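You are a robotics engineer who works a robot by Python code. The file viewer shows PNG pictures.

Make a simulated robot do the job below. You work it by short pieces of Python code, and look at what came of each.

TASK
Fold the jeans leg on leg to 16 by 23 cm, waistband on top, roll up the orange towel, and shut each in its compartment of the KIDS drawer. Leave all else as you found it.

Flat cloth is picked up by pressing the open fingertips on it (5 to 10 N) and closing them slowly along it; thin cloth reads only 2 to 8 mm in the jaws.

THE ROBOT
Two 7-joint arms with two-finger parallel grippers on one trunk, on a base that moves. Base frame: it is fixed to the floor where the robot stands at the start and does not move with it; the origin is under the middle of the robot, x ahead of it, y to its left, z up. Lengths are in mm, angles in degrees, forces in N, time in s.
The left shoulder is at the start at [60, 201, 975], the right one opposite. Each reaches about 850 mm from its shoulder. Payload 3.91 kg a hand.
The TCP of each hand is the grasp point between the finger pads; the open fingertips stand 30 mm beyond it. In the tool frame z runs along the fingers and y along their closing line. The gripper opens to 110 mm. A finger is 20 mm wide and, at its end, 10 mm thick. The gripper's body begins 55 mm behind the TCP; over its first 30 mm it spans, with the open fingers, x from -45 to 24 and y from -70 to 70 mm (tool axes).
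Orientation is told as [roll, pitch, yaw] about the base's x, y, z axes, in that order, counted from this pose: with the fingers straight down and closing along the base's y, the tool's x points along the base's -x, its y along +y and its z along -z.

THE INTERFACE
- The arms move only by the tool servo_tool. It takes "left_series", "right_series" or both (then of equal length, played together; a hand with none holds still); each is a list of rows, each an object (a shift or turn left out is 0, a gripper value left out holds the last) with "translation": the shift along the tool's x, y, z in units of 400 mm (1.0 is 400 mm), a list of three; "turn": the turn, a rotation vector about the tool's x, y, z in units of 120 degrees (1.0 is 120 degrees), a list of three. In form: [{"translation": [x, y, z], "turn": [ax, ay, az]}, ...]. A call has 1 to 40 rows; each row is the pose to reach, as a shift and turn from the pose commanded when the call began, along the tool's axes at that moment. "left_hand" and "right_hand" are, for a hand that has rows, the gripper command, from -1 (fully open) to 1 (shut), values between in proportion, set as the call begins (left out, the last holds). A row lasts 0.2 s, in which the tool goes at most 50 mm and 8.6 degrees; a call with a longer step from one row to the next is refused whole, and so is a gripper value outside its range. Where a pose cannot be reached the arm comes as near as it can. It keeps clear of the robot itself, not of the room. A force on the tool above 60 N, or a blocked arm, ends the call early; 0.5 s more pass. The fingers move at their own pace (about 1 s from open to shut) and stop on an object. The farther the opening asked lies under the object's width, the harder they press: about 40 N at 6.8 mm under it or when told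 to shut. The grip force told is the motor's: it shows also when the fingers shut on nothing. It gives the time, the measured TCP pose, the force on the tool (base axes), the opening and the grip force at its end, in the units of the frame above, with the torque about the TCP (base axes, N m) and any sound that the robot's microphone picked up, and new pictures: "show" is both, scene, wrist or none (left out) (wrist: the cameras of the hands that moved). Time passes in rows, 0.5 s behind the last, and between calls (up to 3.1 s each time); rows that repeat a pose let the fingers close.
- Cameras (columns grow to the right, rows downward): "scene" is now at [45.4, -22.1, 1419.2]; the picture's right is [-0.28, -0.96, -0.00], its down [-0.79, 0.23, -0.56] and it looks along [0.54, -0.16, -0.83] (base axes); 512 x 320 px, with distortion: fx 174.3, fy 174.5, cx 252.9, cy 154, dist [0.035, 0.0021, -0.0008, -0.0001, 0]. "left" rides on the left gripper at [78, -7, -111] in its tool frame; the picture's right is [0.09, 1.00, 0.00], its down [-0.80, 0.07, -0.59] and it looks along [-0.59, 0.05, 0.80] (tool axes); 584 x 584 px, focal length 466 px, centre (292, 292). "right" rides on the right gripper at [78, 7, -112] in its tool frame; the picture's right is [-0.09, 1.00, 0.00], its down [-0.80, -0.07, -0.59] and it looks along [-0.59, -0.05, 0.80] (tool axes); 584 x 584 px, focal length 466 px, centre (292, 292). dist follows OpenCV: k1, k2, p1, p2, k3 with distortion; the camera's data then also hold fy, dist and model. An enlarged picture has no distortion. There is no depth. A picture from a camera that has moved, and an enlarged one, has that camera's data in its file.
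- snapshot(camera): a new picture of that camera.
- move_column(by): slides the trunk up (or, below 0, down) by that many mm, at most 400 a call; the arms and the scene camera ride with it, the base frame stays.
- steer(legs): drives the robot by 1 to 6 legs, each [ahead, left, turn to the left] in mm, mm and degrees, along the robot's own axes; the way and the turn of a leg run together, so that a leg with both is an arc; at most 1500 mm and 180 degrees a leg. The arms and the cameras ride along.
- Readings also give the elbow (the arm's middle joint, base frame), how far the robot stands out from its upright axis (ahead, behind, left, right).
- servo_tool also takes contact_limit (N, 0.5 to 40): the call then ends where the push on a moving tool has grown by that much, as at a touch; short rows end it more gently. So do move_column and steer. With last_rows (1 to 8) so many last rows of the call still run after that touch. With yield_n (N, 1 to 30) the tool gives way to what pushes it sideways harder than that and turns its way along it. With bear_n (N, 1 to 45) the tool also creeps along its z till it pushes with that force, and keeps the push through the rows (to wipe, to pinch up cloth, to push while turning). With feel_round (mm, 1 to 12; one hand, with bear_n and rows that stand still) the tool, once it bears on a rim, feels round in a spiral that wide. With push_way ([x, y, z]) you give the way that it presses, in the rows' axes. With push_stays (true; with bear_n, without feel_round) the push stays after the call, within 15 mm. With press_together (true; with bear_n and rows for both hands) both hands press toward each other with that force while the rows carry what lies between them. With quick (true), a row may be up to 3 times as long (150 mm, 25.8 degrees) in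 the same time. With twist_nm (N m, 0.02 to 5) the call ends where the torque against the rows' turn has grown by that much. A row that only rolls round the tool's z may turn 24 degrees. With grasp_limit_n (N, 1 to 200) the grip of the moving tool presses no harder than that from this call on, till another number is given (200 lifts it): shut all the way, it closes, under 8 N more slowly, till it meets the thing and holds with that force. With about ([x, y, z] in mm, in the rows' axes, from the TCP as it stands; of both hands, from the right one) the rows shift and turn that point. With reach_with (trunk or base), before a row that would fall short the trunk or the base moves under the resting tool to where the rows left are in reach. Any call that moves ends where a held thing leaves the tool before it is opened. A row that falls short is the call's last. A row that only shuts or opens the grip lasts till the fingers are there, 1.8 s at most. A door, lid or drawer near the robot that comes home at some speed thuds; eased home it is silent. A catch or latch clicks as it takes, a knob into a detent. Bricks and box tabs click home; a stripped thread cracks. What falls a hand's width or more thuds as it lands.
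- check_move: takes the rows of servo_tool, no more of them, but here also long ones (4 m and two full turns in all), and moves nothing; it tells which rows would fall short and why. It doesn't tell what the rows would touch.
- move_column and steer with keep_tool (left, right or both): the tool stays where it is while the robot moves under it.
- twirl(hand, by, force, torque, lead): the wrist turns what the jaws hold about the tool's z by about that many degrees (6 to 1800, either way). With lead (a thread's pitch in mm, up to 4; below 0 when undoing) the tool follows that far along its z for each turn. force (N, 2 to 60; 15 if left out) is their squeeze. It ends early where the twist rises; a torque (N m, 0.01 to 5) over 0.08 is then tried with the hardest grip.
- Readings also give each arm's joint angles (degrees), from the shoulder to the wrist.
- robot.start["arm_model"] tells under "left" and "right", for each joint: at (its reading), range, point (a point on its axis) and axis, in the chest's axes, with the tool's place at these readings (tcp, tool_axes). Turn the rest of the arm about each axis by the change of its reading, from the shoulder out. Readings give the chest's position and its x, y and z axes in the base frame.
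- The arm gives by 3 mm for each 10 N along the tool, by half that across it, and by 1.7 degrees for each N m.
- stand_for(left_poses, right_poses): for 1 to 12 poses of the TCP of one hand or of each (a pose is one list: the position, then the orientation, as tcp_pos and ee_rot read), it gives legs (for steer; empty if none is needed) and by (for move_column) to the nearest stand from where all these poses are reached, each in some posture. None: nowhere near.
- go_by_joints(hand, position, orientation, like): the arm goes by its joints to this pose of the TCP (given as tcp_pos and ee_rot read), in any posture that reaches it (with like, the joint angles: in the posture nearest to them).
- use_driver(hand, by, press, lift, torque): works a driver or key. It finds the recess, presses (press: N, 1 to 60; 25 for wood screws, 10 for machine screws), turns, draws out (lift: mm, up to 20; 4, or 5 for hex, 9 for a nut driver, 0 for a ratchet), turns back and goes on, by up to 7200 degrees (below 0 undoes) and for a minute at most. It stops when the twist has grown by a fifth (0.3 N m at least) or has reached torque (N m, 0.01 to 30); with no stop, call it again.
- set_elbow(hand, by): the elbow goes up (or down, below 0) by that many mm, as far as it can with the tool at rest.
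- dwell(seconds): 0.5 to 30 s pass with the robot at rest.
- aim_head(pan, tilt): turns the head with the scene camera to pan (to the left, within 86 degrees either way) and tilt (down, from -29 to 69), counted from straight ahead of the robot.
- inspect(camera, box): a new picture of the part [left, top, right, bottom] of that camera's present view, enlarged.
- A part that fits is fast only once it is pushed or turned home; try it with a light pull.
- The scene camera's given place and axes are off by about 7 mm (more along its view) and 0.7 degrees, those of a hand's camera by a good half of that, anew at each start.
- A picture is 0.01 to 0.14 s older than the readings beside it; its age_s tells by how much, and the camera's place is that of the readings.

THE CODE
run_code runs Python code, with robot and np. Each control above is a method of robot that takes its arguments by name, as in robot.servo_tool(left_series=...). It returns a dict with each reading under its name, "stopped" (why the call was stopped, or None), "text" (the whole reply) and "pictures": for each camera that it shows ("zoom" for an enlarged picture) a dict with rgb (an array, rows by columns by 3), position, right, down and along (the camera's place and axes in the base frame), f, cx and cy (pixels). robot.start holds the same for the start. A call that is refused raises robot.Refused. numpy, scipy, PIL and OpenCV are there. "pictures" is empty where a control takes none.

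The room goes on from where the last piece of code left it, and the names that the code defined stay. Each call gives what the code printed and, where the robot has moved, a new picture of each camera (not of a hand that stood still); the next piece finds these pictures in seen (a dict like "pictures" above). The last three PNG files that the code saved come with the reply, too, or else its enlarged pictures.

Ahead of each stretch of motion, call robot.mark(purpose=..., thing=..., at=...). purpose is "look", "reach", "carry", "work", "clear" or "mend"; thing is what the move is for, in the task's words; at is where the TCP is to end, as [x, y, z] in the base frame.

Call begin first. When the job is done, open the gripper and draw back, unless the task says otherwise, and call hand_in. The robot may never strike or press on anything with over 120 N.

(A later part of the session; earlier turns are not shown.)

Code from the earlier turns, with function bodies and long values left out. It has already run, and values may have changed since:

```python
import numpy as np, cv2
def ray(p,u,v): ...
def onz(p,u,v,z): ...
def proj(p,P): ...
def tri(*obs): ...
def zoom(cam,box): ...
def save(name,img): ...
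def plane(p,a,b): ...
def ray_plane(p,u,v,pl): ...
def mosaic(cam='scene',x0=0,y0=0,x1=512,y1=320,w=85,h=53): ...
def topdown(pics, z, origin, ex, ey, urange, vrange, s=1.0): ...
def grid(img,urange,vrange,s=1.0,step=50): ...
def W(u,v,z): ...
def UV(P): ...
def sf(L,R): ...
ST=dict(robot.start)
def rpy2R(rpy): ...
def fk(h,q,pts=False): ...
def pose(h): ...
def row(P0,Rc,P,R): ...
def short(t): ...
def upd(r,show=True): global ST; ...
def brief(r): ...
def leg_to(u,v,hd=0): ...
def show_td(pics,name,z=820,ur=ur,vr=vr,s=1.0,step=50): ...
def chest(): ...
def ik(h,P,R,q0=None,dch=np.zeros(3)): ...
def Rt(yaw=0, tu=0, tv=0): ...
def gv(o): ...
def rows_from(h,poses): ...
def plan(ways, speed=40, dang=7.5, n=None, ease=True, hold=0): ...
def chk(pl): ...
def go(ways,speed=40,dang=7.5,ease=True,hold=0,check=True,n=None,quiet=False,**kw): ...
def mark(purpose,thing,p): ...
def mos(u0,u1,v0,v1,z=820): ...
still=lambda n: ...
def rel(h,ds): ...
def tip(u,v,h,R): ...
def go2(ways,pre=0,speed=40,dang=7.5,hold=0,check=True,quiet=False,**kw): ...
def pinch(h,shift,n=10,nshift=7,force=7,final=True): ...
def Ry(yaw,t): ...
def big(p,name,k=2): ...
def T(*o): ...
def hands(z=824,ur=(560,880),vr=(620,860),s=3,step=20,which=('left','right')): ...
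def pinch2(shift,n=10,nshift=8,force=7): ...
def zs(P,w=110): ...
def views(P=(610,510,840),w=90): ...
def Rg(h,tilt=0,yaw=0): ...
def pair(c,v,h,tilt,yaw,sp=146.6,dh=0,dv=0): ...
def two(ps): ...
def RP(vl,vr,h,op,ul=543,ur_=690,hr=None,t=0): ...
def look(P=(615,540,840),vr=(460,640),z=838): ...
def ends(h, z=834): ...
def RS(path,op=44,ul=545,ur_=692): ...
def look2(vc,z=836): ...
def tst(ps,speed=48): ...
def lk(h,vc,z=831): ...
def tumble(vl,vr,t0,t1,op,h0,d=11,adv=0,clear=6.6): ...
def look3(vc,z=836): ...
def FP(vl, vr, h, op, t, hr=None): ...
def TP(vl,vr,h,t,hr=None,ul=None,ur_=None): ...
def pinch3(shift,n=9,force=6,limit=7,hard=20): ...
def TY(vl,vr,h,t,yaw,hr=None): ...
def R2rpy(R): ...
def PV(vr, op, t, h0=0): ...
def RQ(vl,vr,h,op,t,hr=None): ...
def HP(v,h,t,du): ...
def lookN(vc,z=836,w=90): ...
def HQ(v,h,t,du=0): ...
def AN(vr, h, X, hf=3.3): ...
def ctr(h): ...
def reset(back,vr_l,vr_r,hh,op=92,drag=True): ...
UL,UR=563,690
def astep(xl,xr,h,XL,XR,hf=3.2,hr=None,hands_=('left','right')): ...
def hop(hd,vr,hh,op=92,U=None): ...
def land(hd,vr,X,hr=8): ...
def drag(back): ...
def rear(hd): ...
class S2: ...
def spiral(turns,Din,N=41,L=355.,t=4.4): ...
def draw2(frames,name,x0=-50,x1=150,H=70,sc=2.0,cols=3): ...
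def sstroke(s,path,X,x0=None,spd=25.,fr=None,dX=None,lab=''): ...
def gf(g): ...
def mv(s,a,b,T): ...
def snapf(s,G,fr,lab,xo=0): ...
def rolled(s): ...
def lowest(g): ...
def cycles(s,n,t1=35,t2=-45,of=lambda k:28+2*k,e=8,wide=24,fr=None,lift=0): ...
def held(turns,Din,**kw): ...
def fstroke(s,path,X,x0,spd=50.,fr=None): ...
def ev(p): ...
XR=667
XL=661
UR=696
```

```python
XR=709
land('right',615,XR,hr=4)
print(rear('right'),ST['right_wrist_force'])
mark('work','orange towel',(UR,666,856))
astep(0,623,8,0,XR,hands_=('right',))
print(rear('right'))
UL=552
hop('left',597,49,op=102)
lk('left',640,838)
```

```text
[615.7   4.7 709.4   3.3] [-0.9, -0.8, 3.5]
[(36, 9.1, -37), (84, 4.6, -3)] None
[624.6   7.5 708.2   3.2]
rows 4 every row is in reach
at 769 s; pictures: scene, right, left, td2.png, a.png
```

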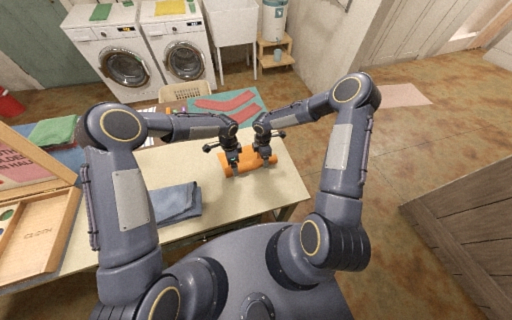

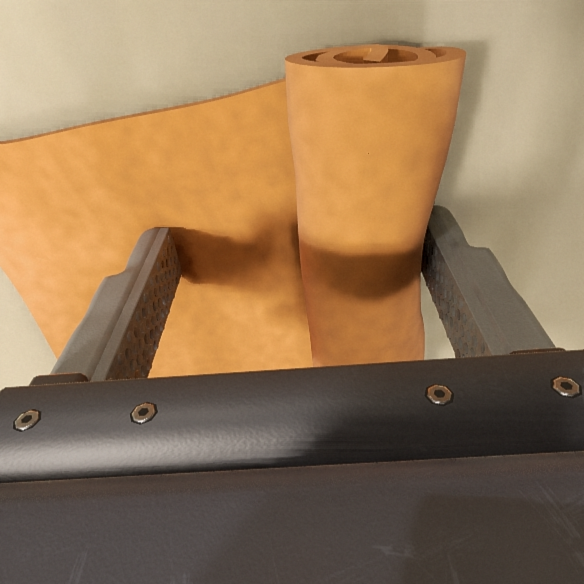

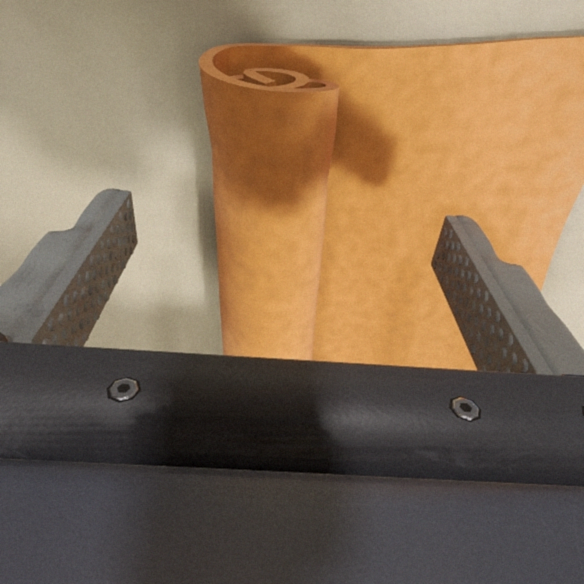

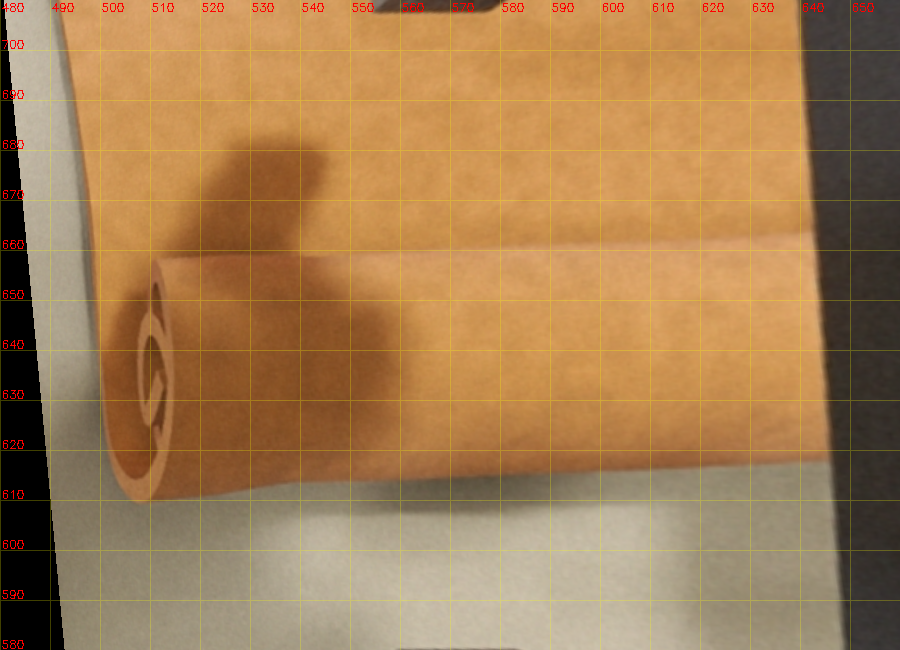

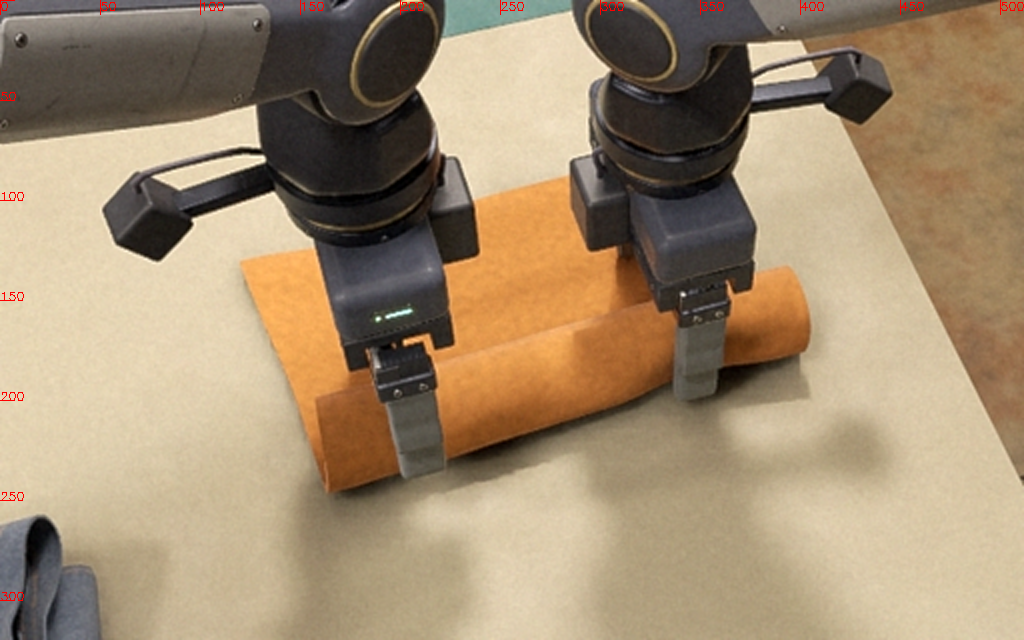

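```python
XL=700
land('left',611,XL,hr=4)
mark('work','orange towel',(UL,680,865))
astep(618,0,8,XL,0,hands_=('left',))
for x,d,h in ((625,7,15),(632,9,22),(640,11,27)):
    astep(x,x+d,h,XL,XR,hr=h+1)
print(rear('left'),rear('right'))
a,c,b=look3(660,838)
```

```text
[(72, 3.4, -3), (86, 5.2, -3)] None
[(76, 3.9, -8), (76, 4.3, -9)] None
[(68, 6.1, -14), (69, 4.5, -15)] None
[(60, 5.7, -19), (61, 6.2, -21)] None
[641.8  26.4 698.6   6.3] [651.1  28.1 707.9   6.1]
at 774 s; pictures: scene, right, left, a.png, b.png, td2.png
```

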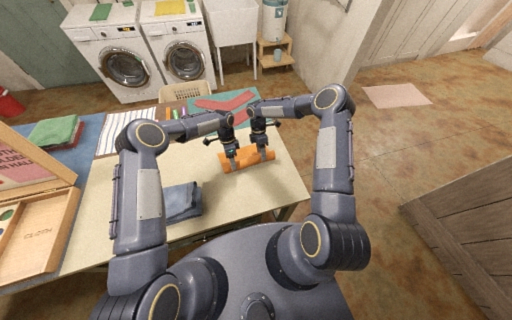

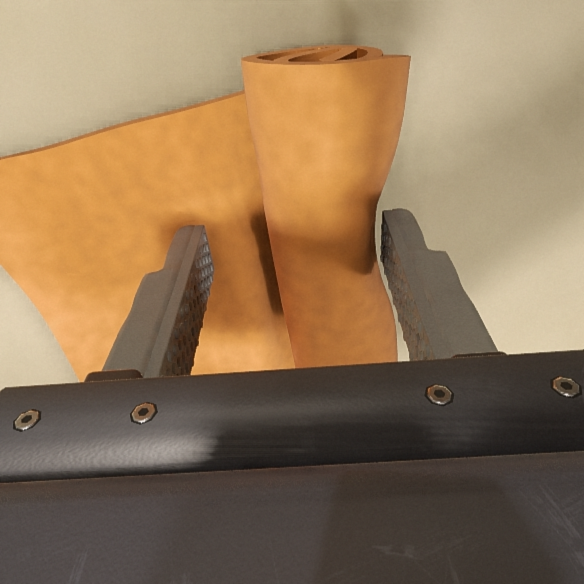

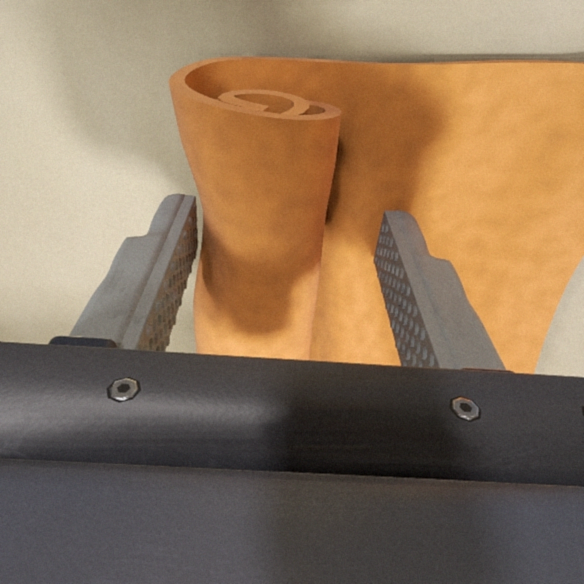

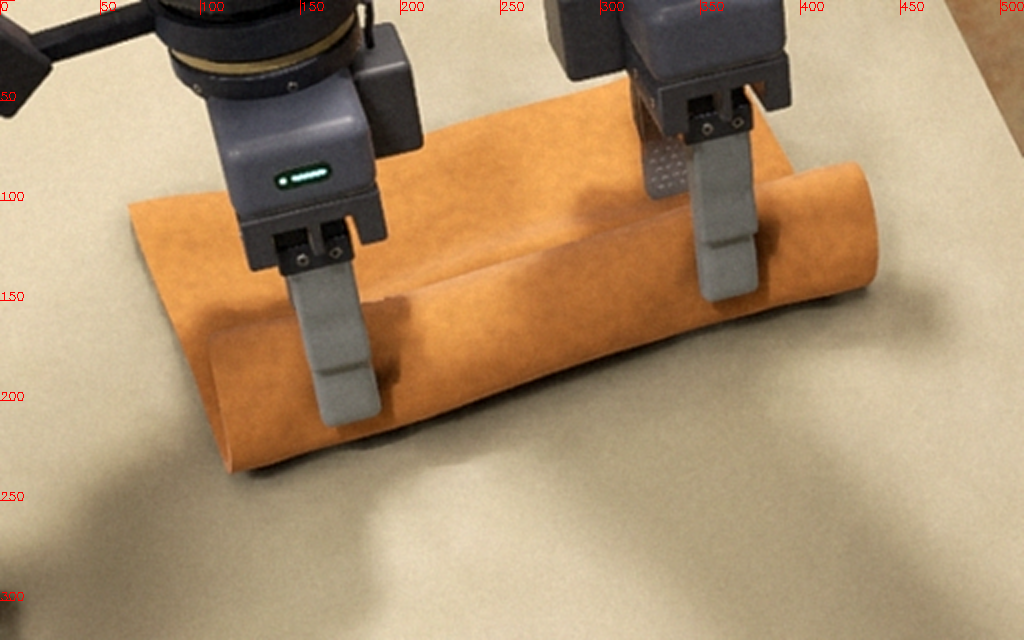

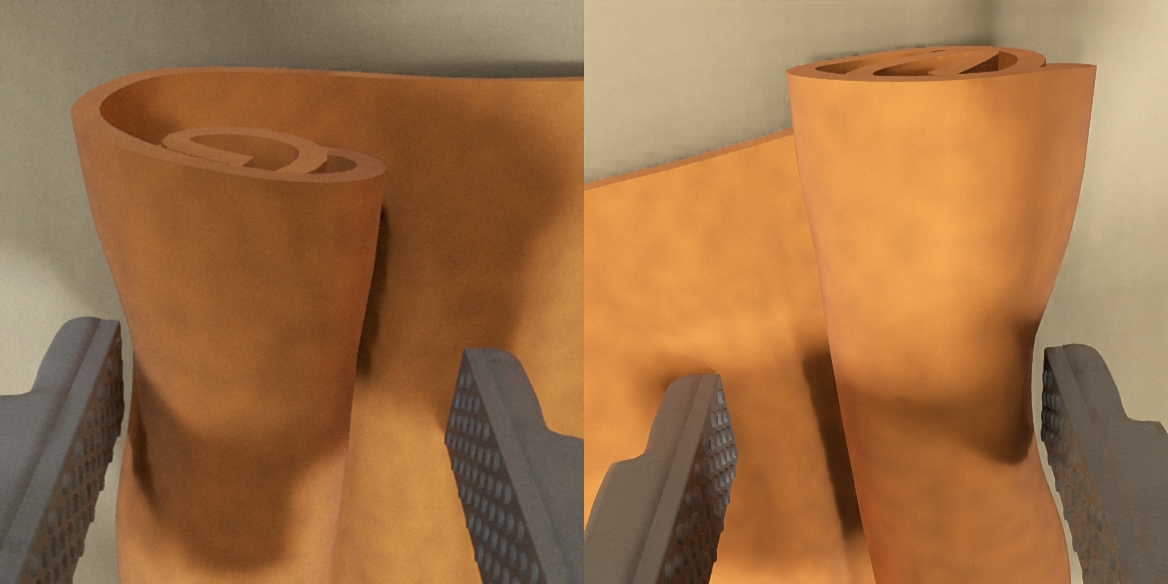

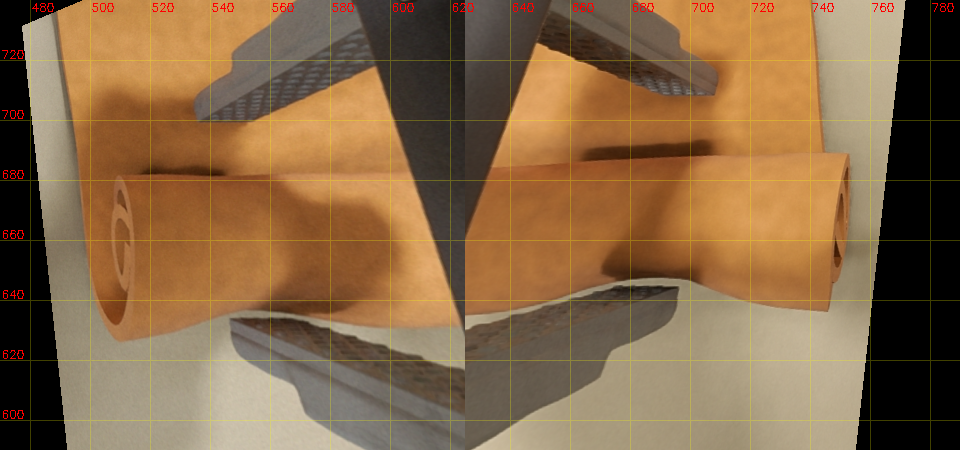

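```python
for x,d,h in ((648,12,31),(656,12,33.5),(664,12,34)):
    astep(x,x+d,h,XL,XR,hr=h+0.5)
print(rear('left'),rear('right'),ST['left_joint angles'],ST['right_joint angles'])
a,c,b=look3(670,840)
```

```text
[(56, 6.6, -25), (53, 5.5, -27)] None
[(50, 9.7, -31), (47, 7.7, -33)] None
[(40, 8.0, -35), (40, 8.9, -39)] None
[666.3  31.9 698.9   8.7] [677.2  33.7 708.5   8.8] [-12.9, 89.7, 24.6, 32.7, -26.9, 100.7, -55.8] [11.0, 77.3, 26.1, 46.8, -38.2, 102.5, -70.9]
at 777 s; pictures: scene, right, left, a.png, b.png, td2.png
```

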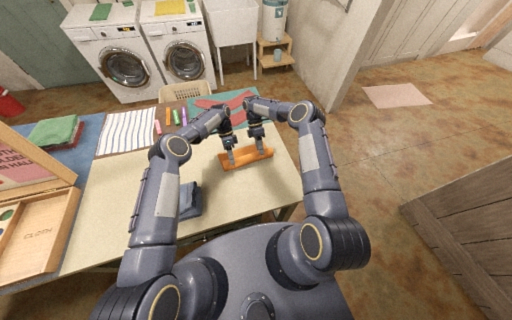

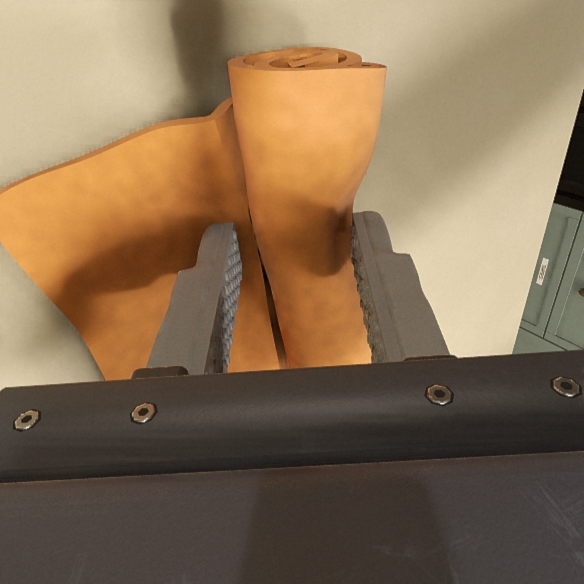

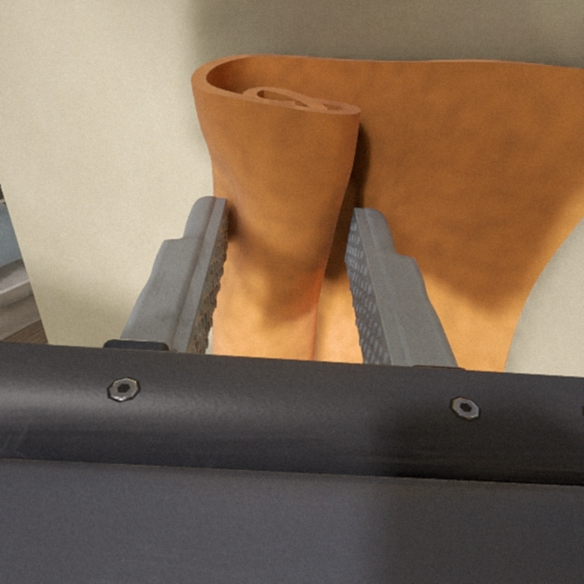

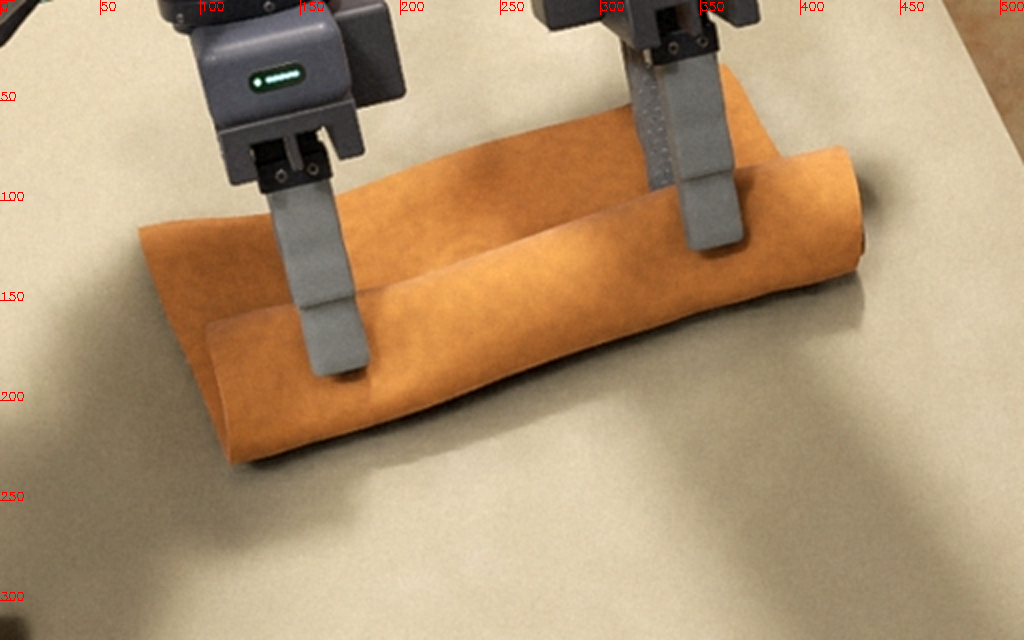

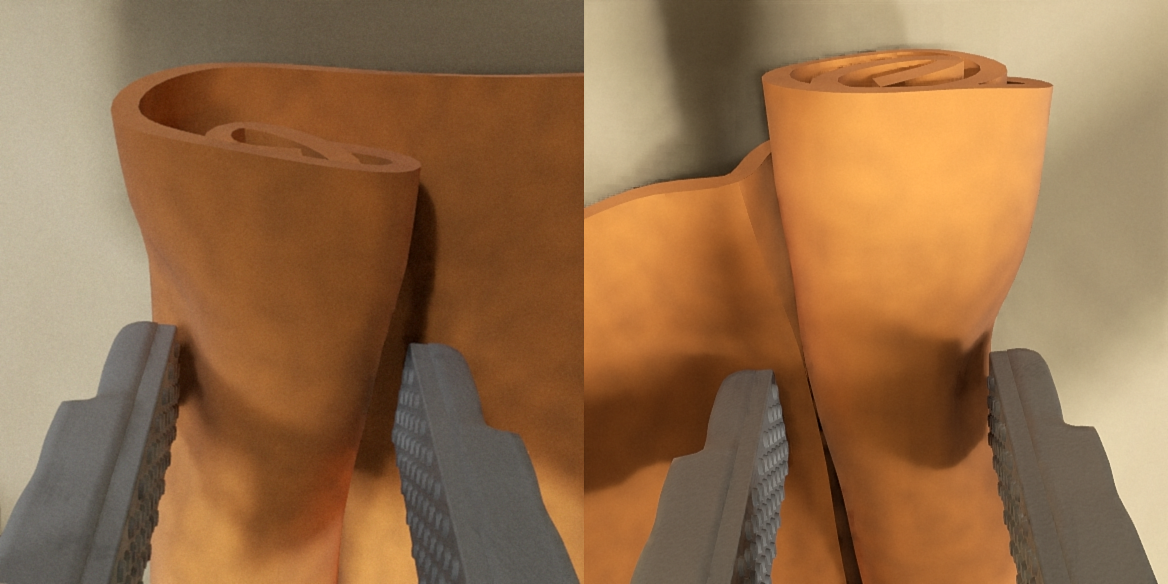

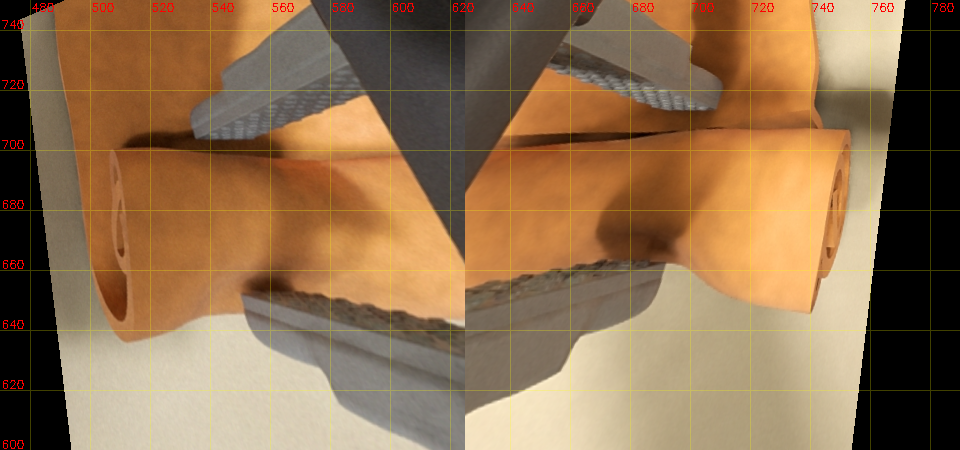

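```python
UR=692
hop('right',642,53,op=104)
print(rear('right'))
lk('right',690,840)
p=robot.snapshot(camera='right')['pictures']['right'];show_td([p],'td3.png',z=824,ur=(600,780),vr=(690,800),s=4,step=10)
```

```text
rows 4 every row is in reach
[641.3  55.8 745.5  49.7]
at 779 s; pictures: scene, right, left, td2.png, a.png, td3.png
```

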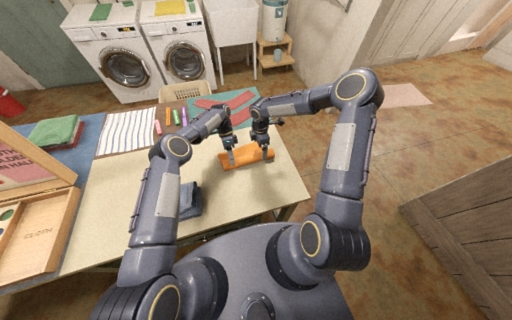

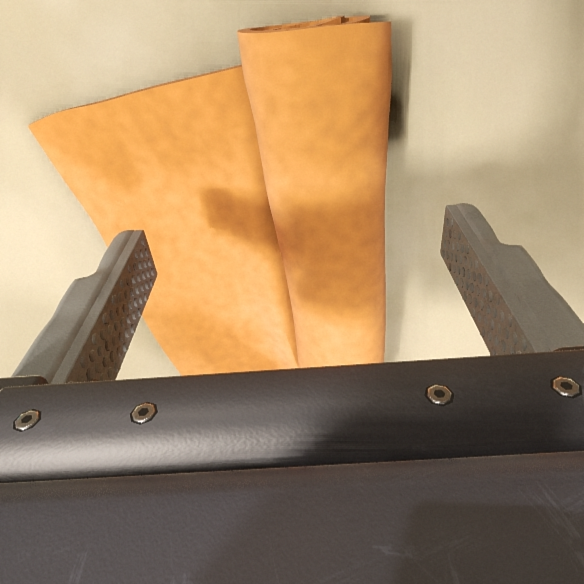

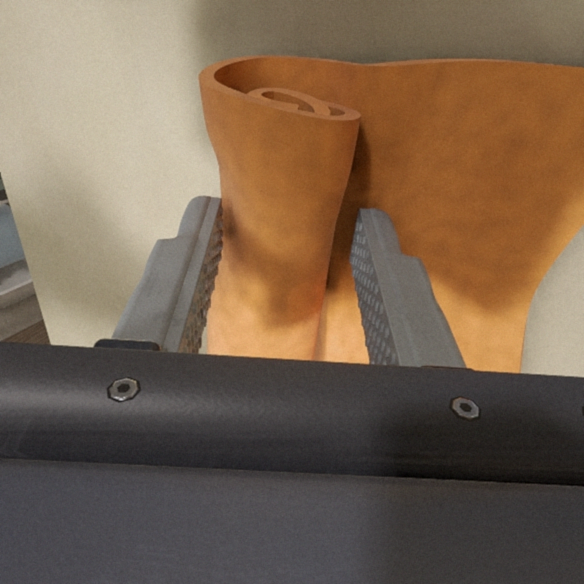

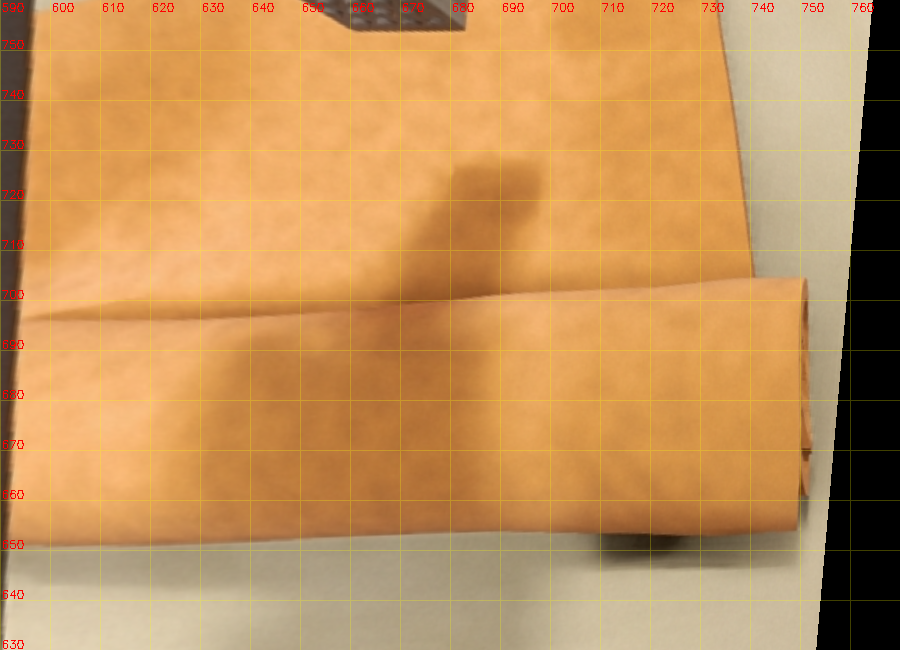

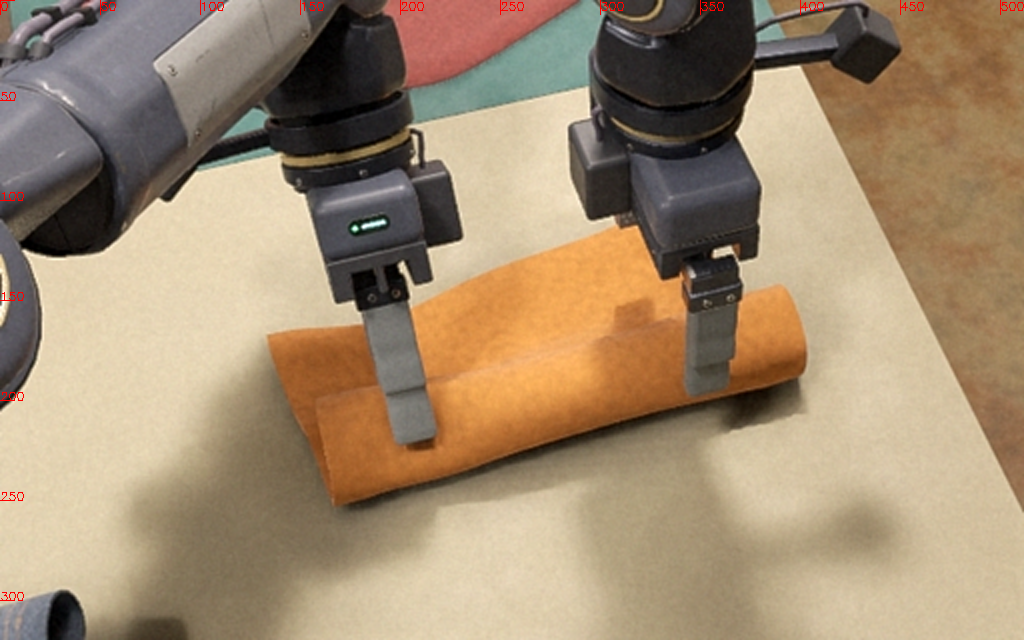

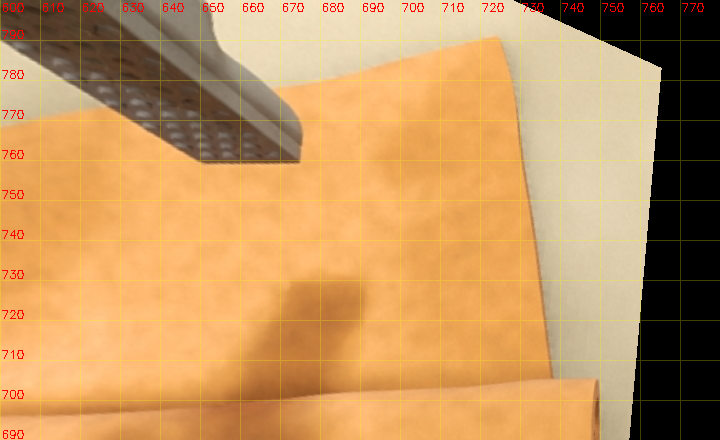

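```python
UR=690;XR=746
land('right',650.5,XR,hr=4)
print(rear('right'),ST['right_wrist_force'])
mark('work','orange towel',(UR,702,856))
astep(0,658,8,0,XR,hands_=('right',))
print(rear('right'))
UL=548
hop('left',632,54,op=104)
lk('left',685,840)
p=robot.snapshot(camera='left')['pictures']['left'];show_td([p],'td3.png',z=824,ur=(460,640),vr=(690,800),s=4,step=10)
```

```text
[651.1   5.3 746.4   3.3] [-1.1, -0.6, 3.7]
[(44, 10.5, -36), (85, 2.6, -3)] None
[659.5   7.5 744.7   3.8]
rows 4 every row is in reach
at 784 s; pictures: scene, right, left, td2.png, a.png, td3.png
```

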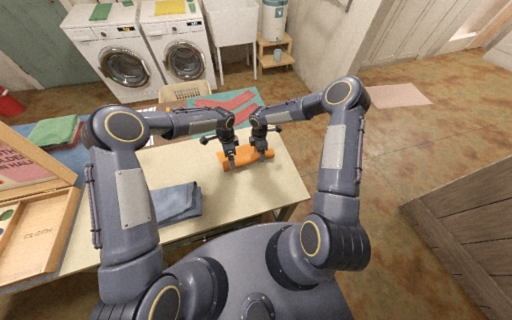

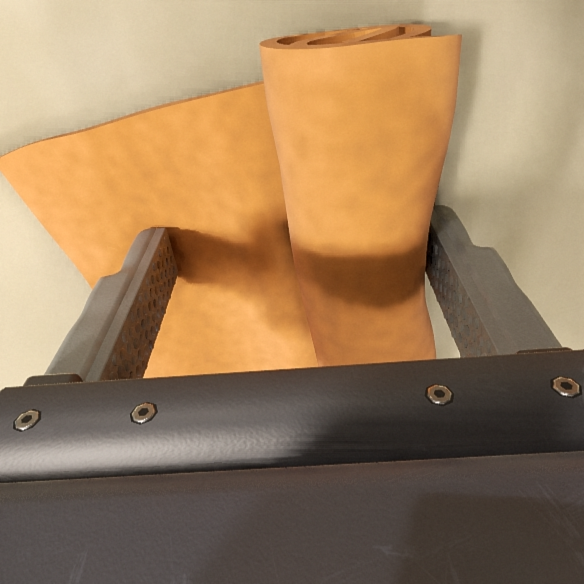

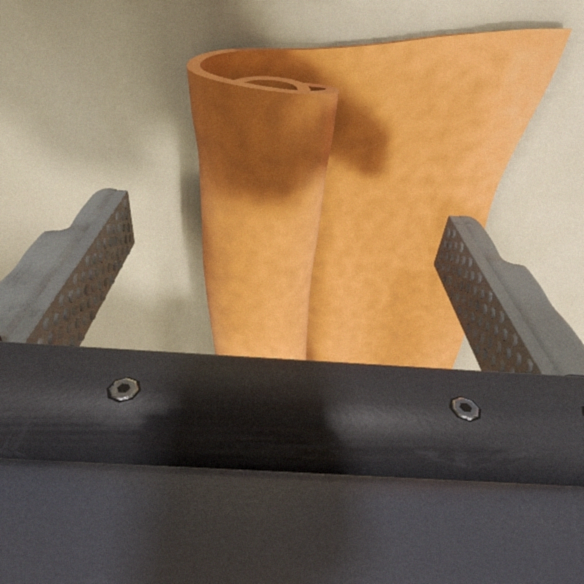

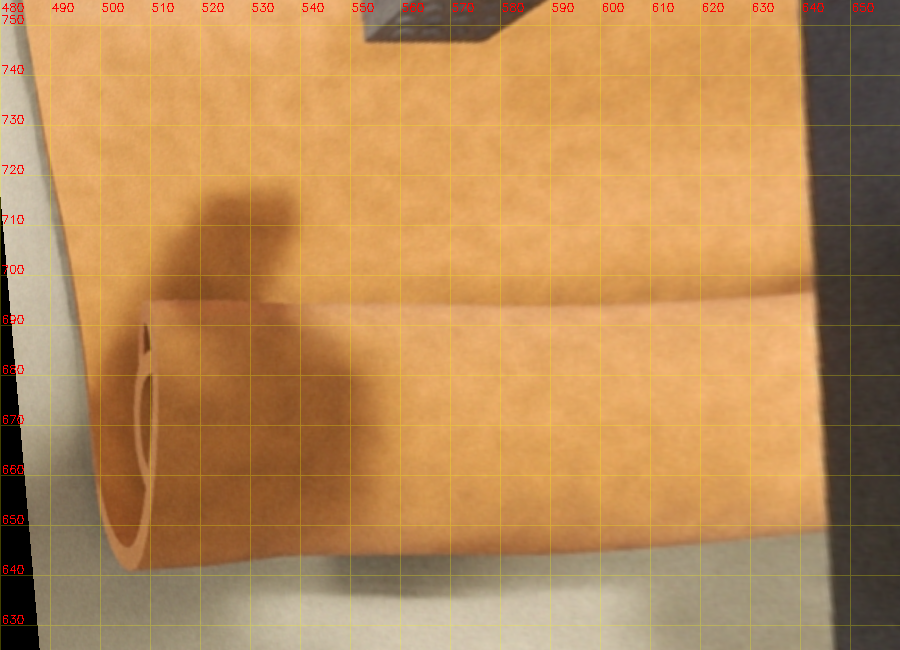

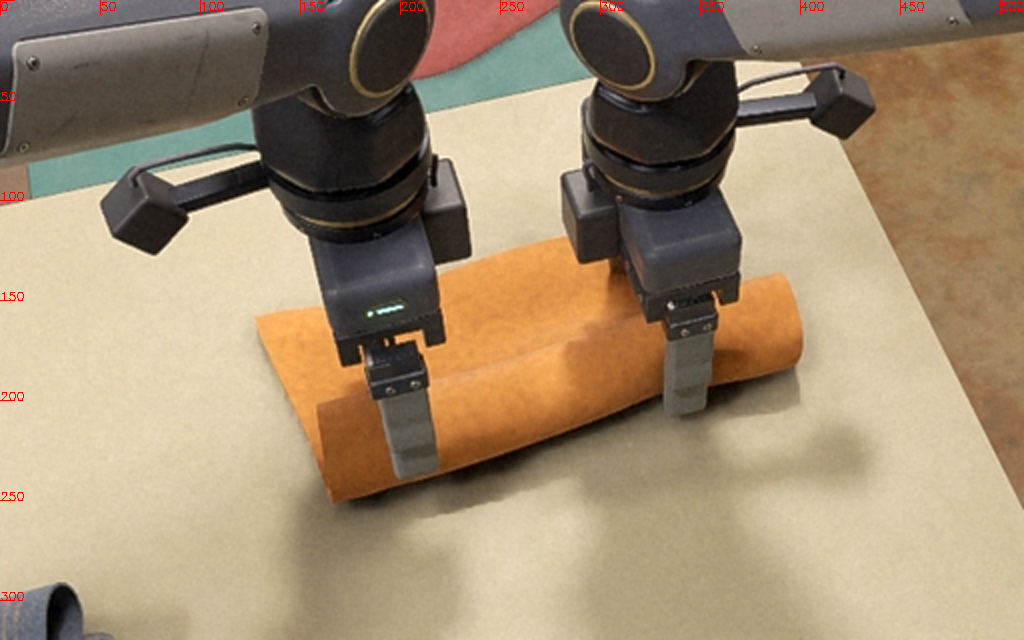

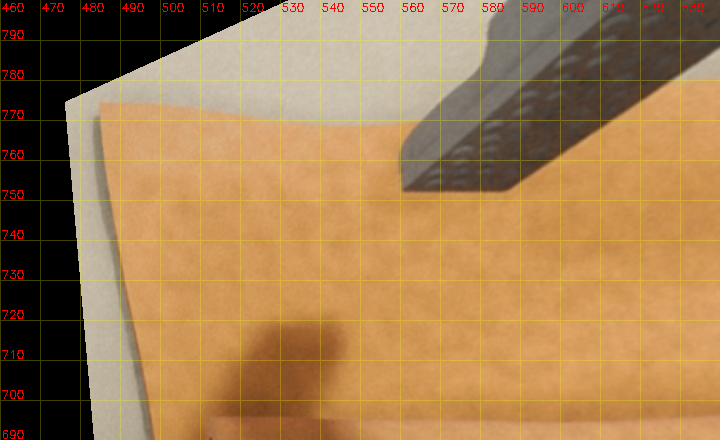

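```python
XL=738
land('left',641,XL,hr=4)
mark('work','orange towel',(UL,693,856))
astep(648,0,8,XL,0,hands_=('left',))
print(rear('left'),rear('right'))
a=zoom('scene',[180,190,340,290]);big(a,'a.png')
show_td([a],'td1.png',z=0,ur=(400,950),vr=(200,750),s=1.3,step=50)
for z in (0,150,300,450):
    print(z,[np.round(proj(a,W(u,v,z))) for u,v in ((760,476),(770,440),(803,440))])
```

```text
[(81, 4.9, -3), (88, 3.4, -3)] None
[653.4   7.2 733.9   3.7] [657.4   7.5 745.7   3.5]
0 [array([292., 130.]), array([301., 144.]), array([313., 140.])]
150 [array([298., 117.]), array([307., 132.]), array([320., 127.])]
300 [array([304., 101.]), array([315., 117.]), array([329., 112.])]
450 [array([312.,  82.]), array([324.,  99.]), array([341.,  94.])]
at 787 s; pictures: scene, left, a.png, td1.png
```

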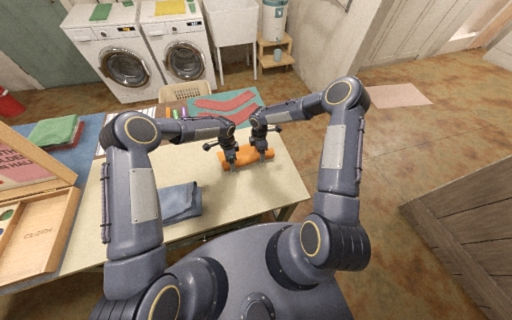

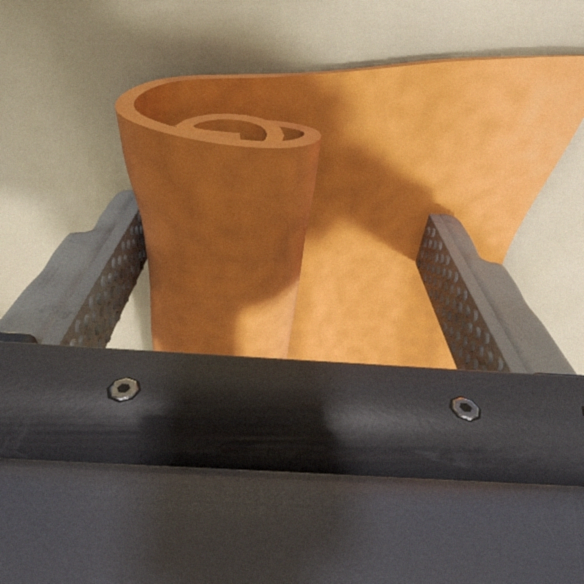

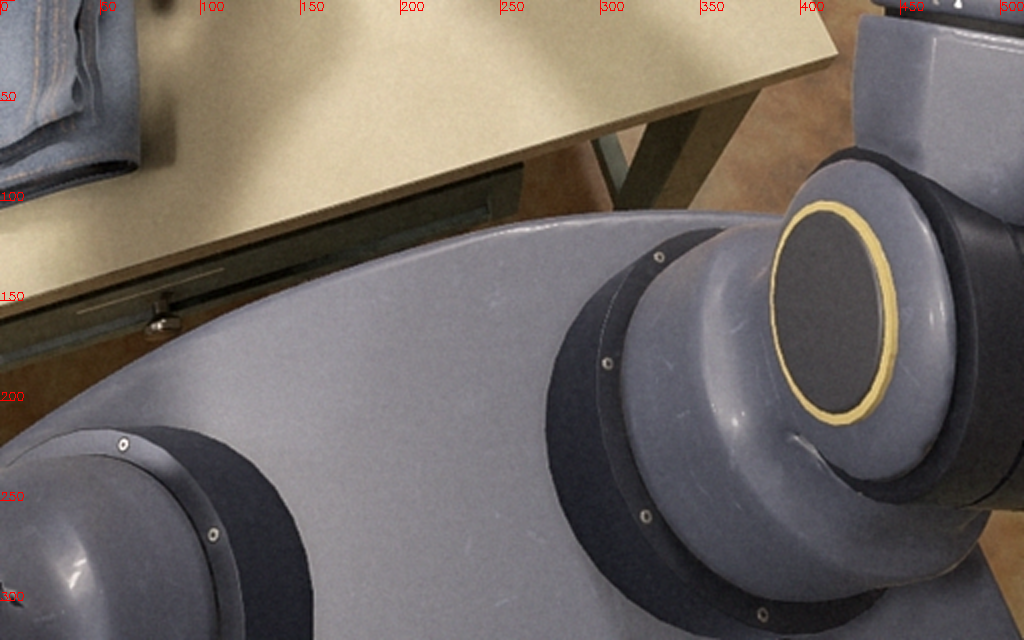

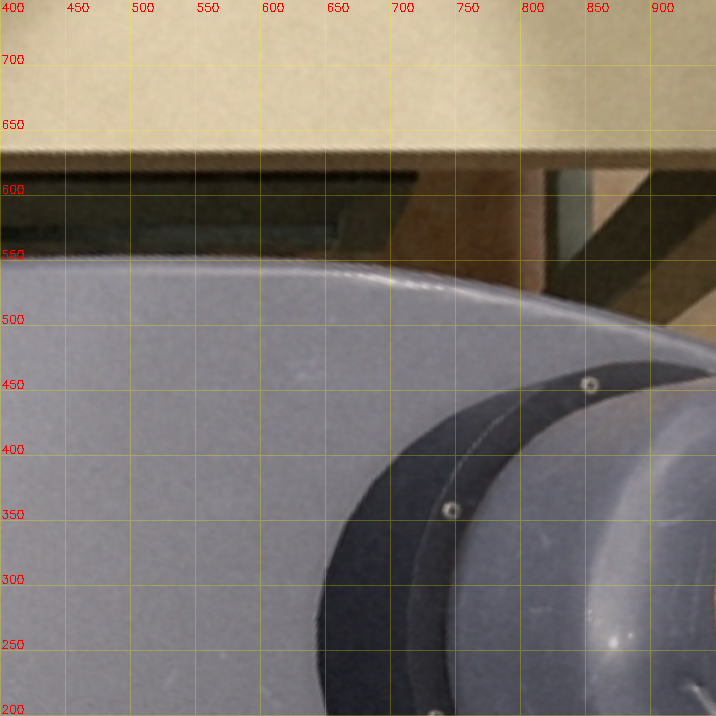

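```python
mark('work','orange towel',(UL,693,856))
r=upd(robot.steer(legs=[[50,20,0]],keep_tool='both'))
print(rear('left'),rear('right'))
for v,t in ((730,-35),(750,-30),(760,-35)):
    print(v,t,end=' ');chk(plan(two([(tip(UL,v,20,Rg('left',t)),tip(UR,v+12,20,Rg('right',t)))]),60,8))
```

```text
t=789.4 stopped=None
 L uvz=[548.7 694.2 855.7] rpy=[ -2.7   0.  -89.9] F=[-0.4 -0.7  4.5] M=[0.09, -0.18, 0.03] open=89.6 grip=0.1 q=[-18  67  18  84 -44  52 -29]
 R uvz=[690.5 703.1 855.6] rpy=[ 2.6 -0.2 89.9] F=[ 0.1 -0.3  3.4] M=[0.05, -0.26, 0.0] open=88.4 grip=0.0 q=[ 20  51  25 100 -57  49 -48]
 base uv=[492.2 237.5] hd=0.2 chest z=1104
[648.1   7.8 737.6   3.6] [657.6   7.6 745.9   3.6]
730 -35 rows 6 every row is in reach
750 -30 rows 5 every row is in reach
760 -35 rows 6 left hand would fall short: row 6 (row 6: the arm is stretched; short by 3.0 mm and 1.0 degrees; no clear posture reaches the last pose from here; it does with the base 100.0 mm ahead and 0.0 to the left; it does with the tool turned by [10.0, -28.0, 0.0] degrees about the base axes; with reach_with the robot looks for a place from which the rows are in reach)
at 789 s; pictures: scene
```

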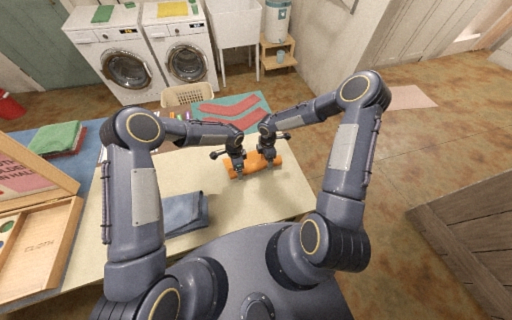

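```python
mark('work','orange towel',(UL,730,868))
for x,d,h in ((656,9,16),(664,9,24),(673,9,30),(682,9,34)):
    astep(x,x+d,h,XL,XR)
print(rear('left'),rear('right'))
a,c,b=look3(700,840)
```

```text
[(83, 1.6, -8), (82, 2.8, -8)] None
[(76, 5.3, -15), (75, 5.5, -15)] None
[(69, 5.6, -20), (68, 5.8, -21)] None
[(62, 8.1, -26), (61, 9.4, -26)] None
[682.2  34.5 737.3   7.2] [691.1  34.2 745.9   7. ]
at 794 s; pictures: scene, right, left, a.png, b.png, td2.png
```

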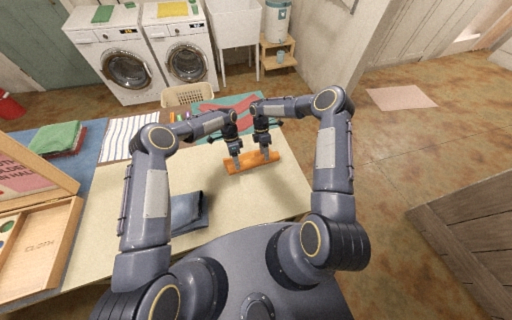

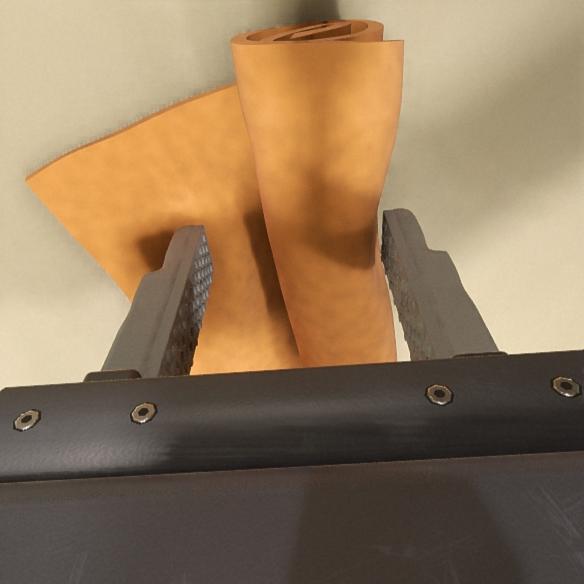

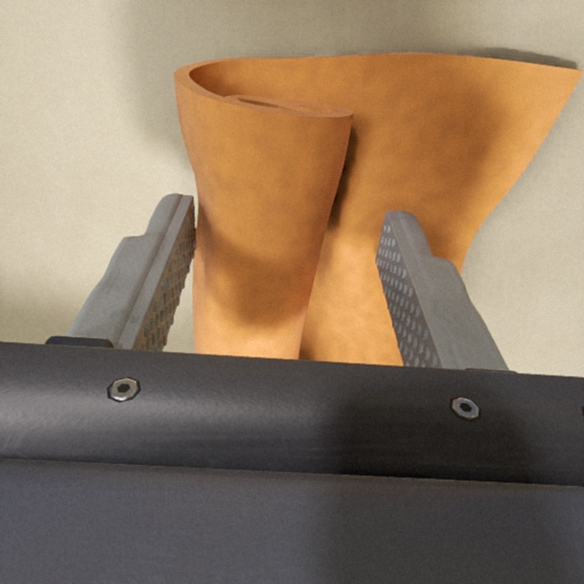

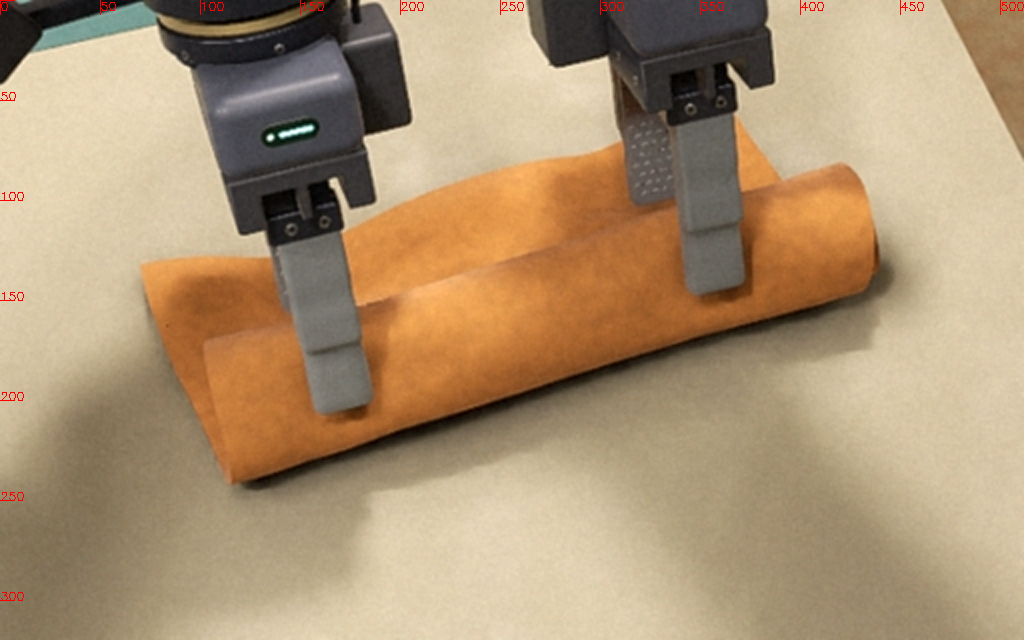

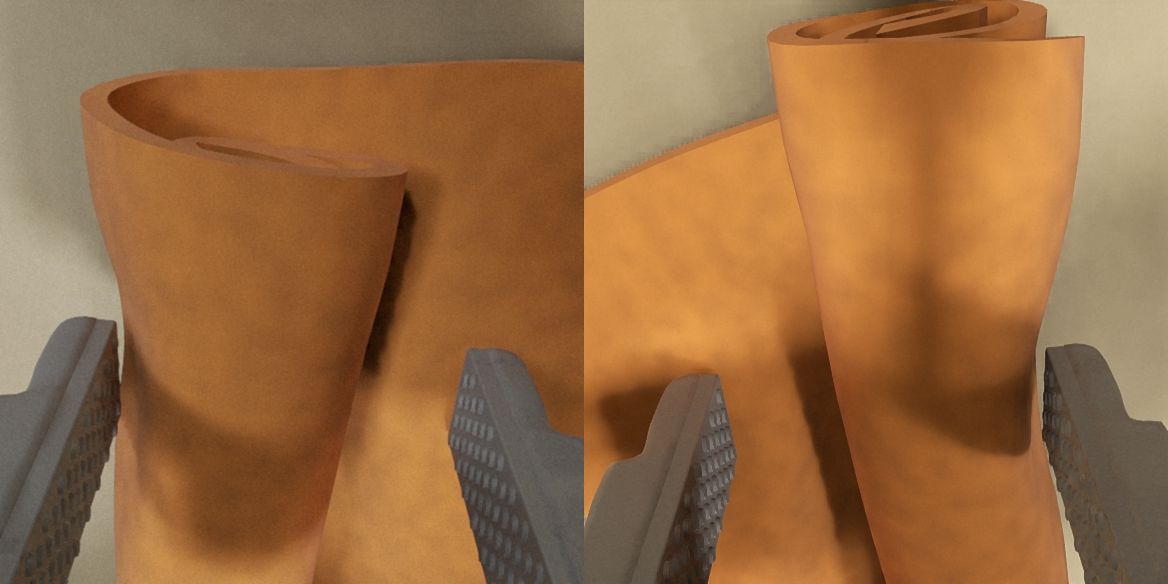

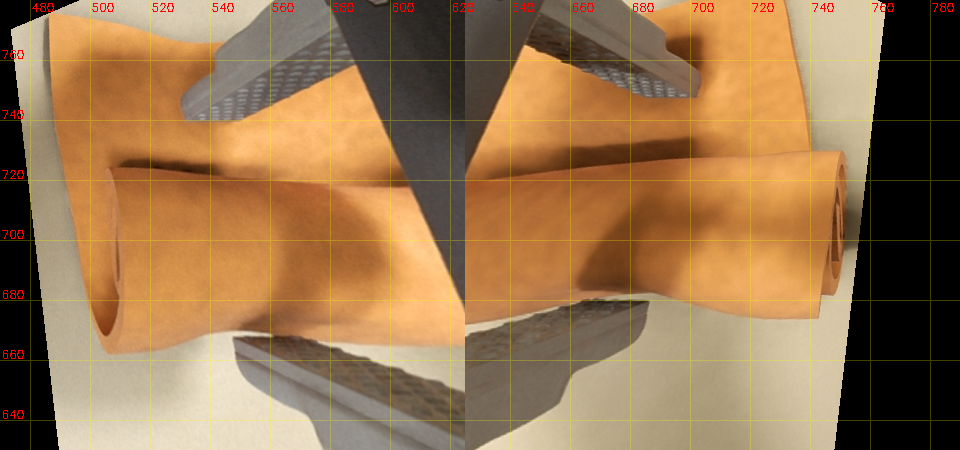

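```python
for x,d,h in ((691,9,37),(699,10,38)):
    astep(x,x+d,h,XL,XR)
print(rear('left'),rear('right'),ST['left_joint angles'])
a,c,b=look3(710,841)
```

```text
[(55, 8.2, -32), (51, 6.1, -32)] None
[(48, 9.3, -38), (47, 9.3, -39)] None
[699.4  38.4 737.4   9. ] [709.   38.5 745.2   9. ] [-14.5, 91.1, 25.5, 31.4, -25.9, 102.8, -54.6]
at 796 s; pictures: scene, right, left, a.png, b.png, td2.png
```

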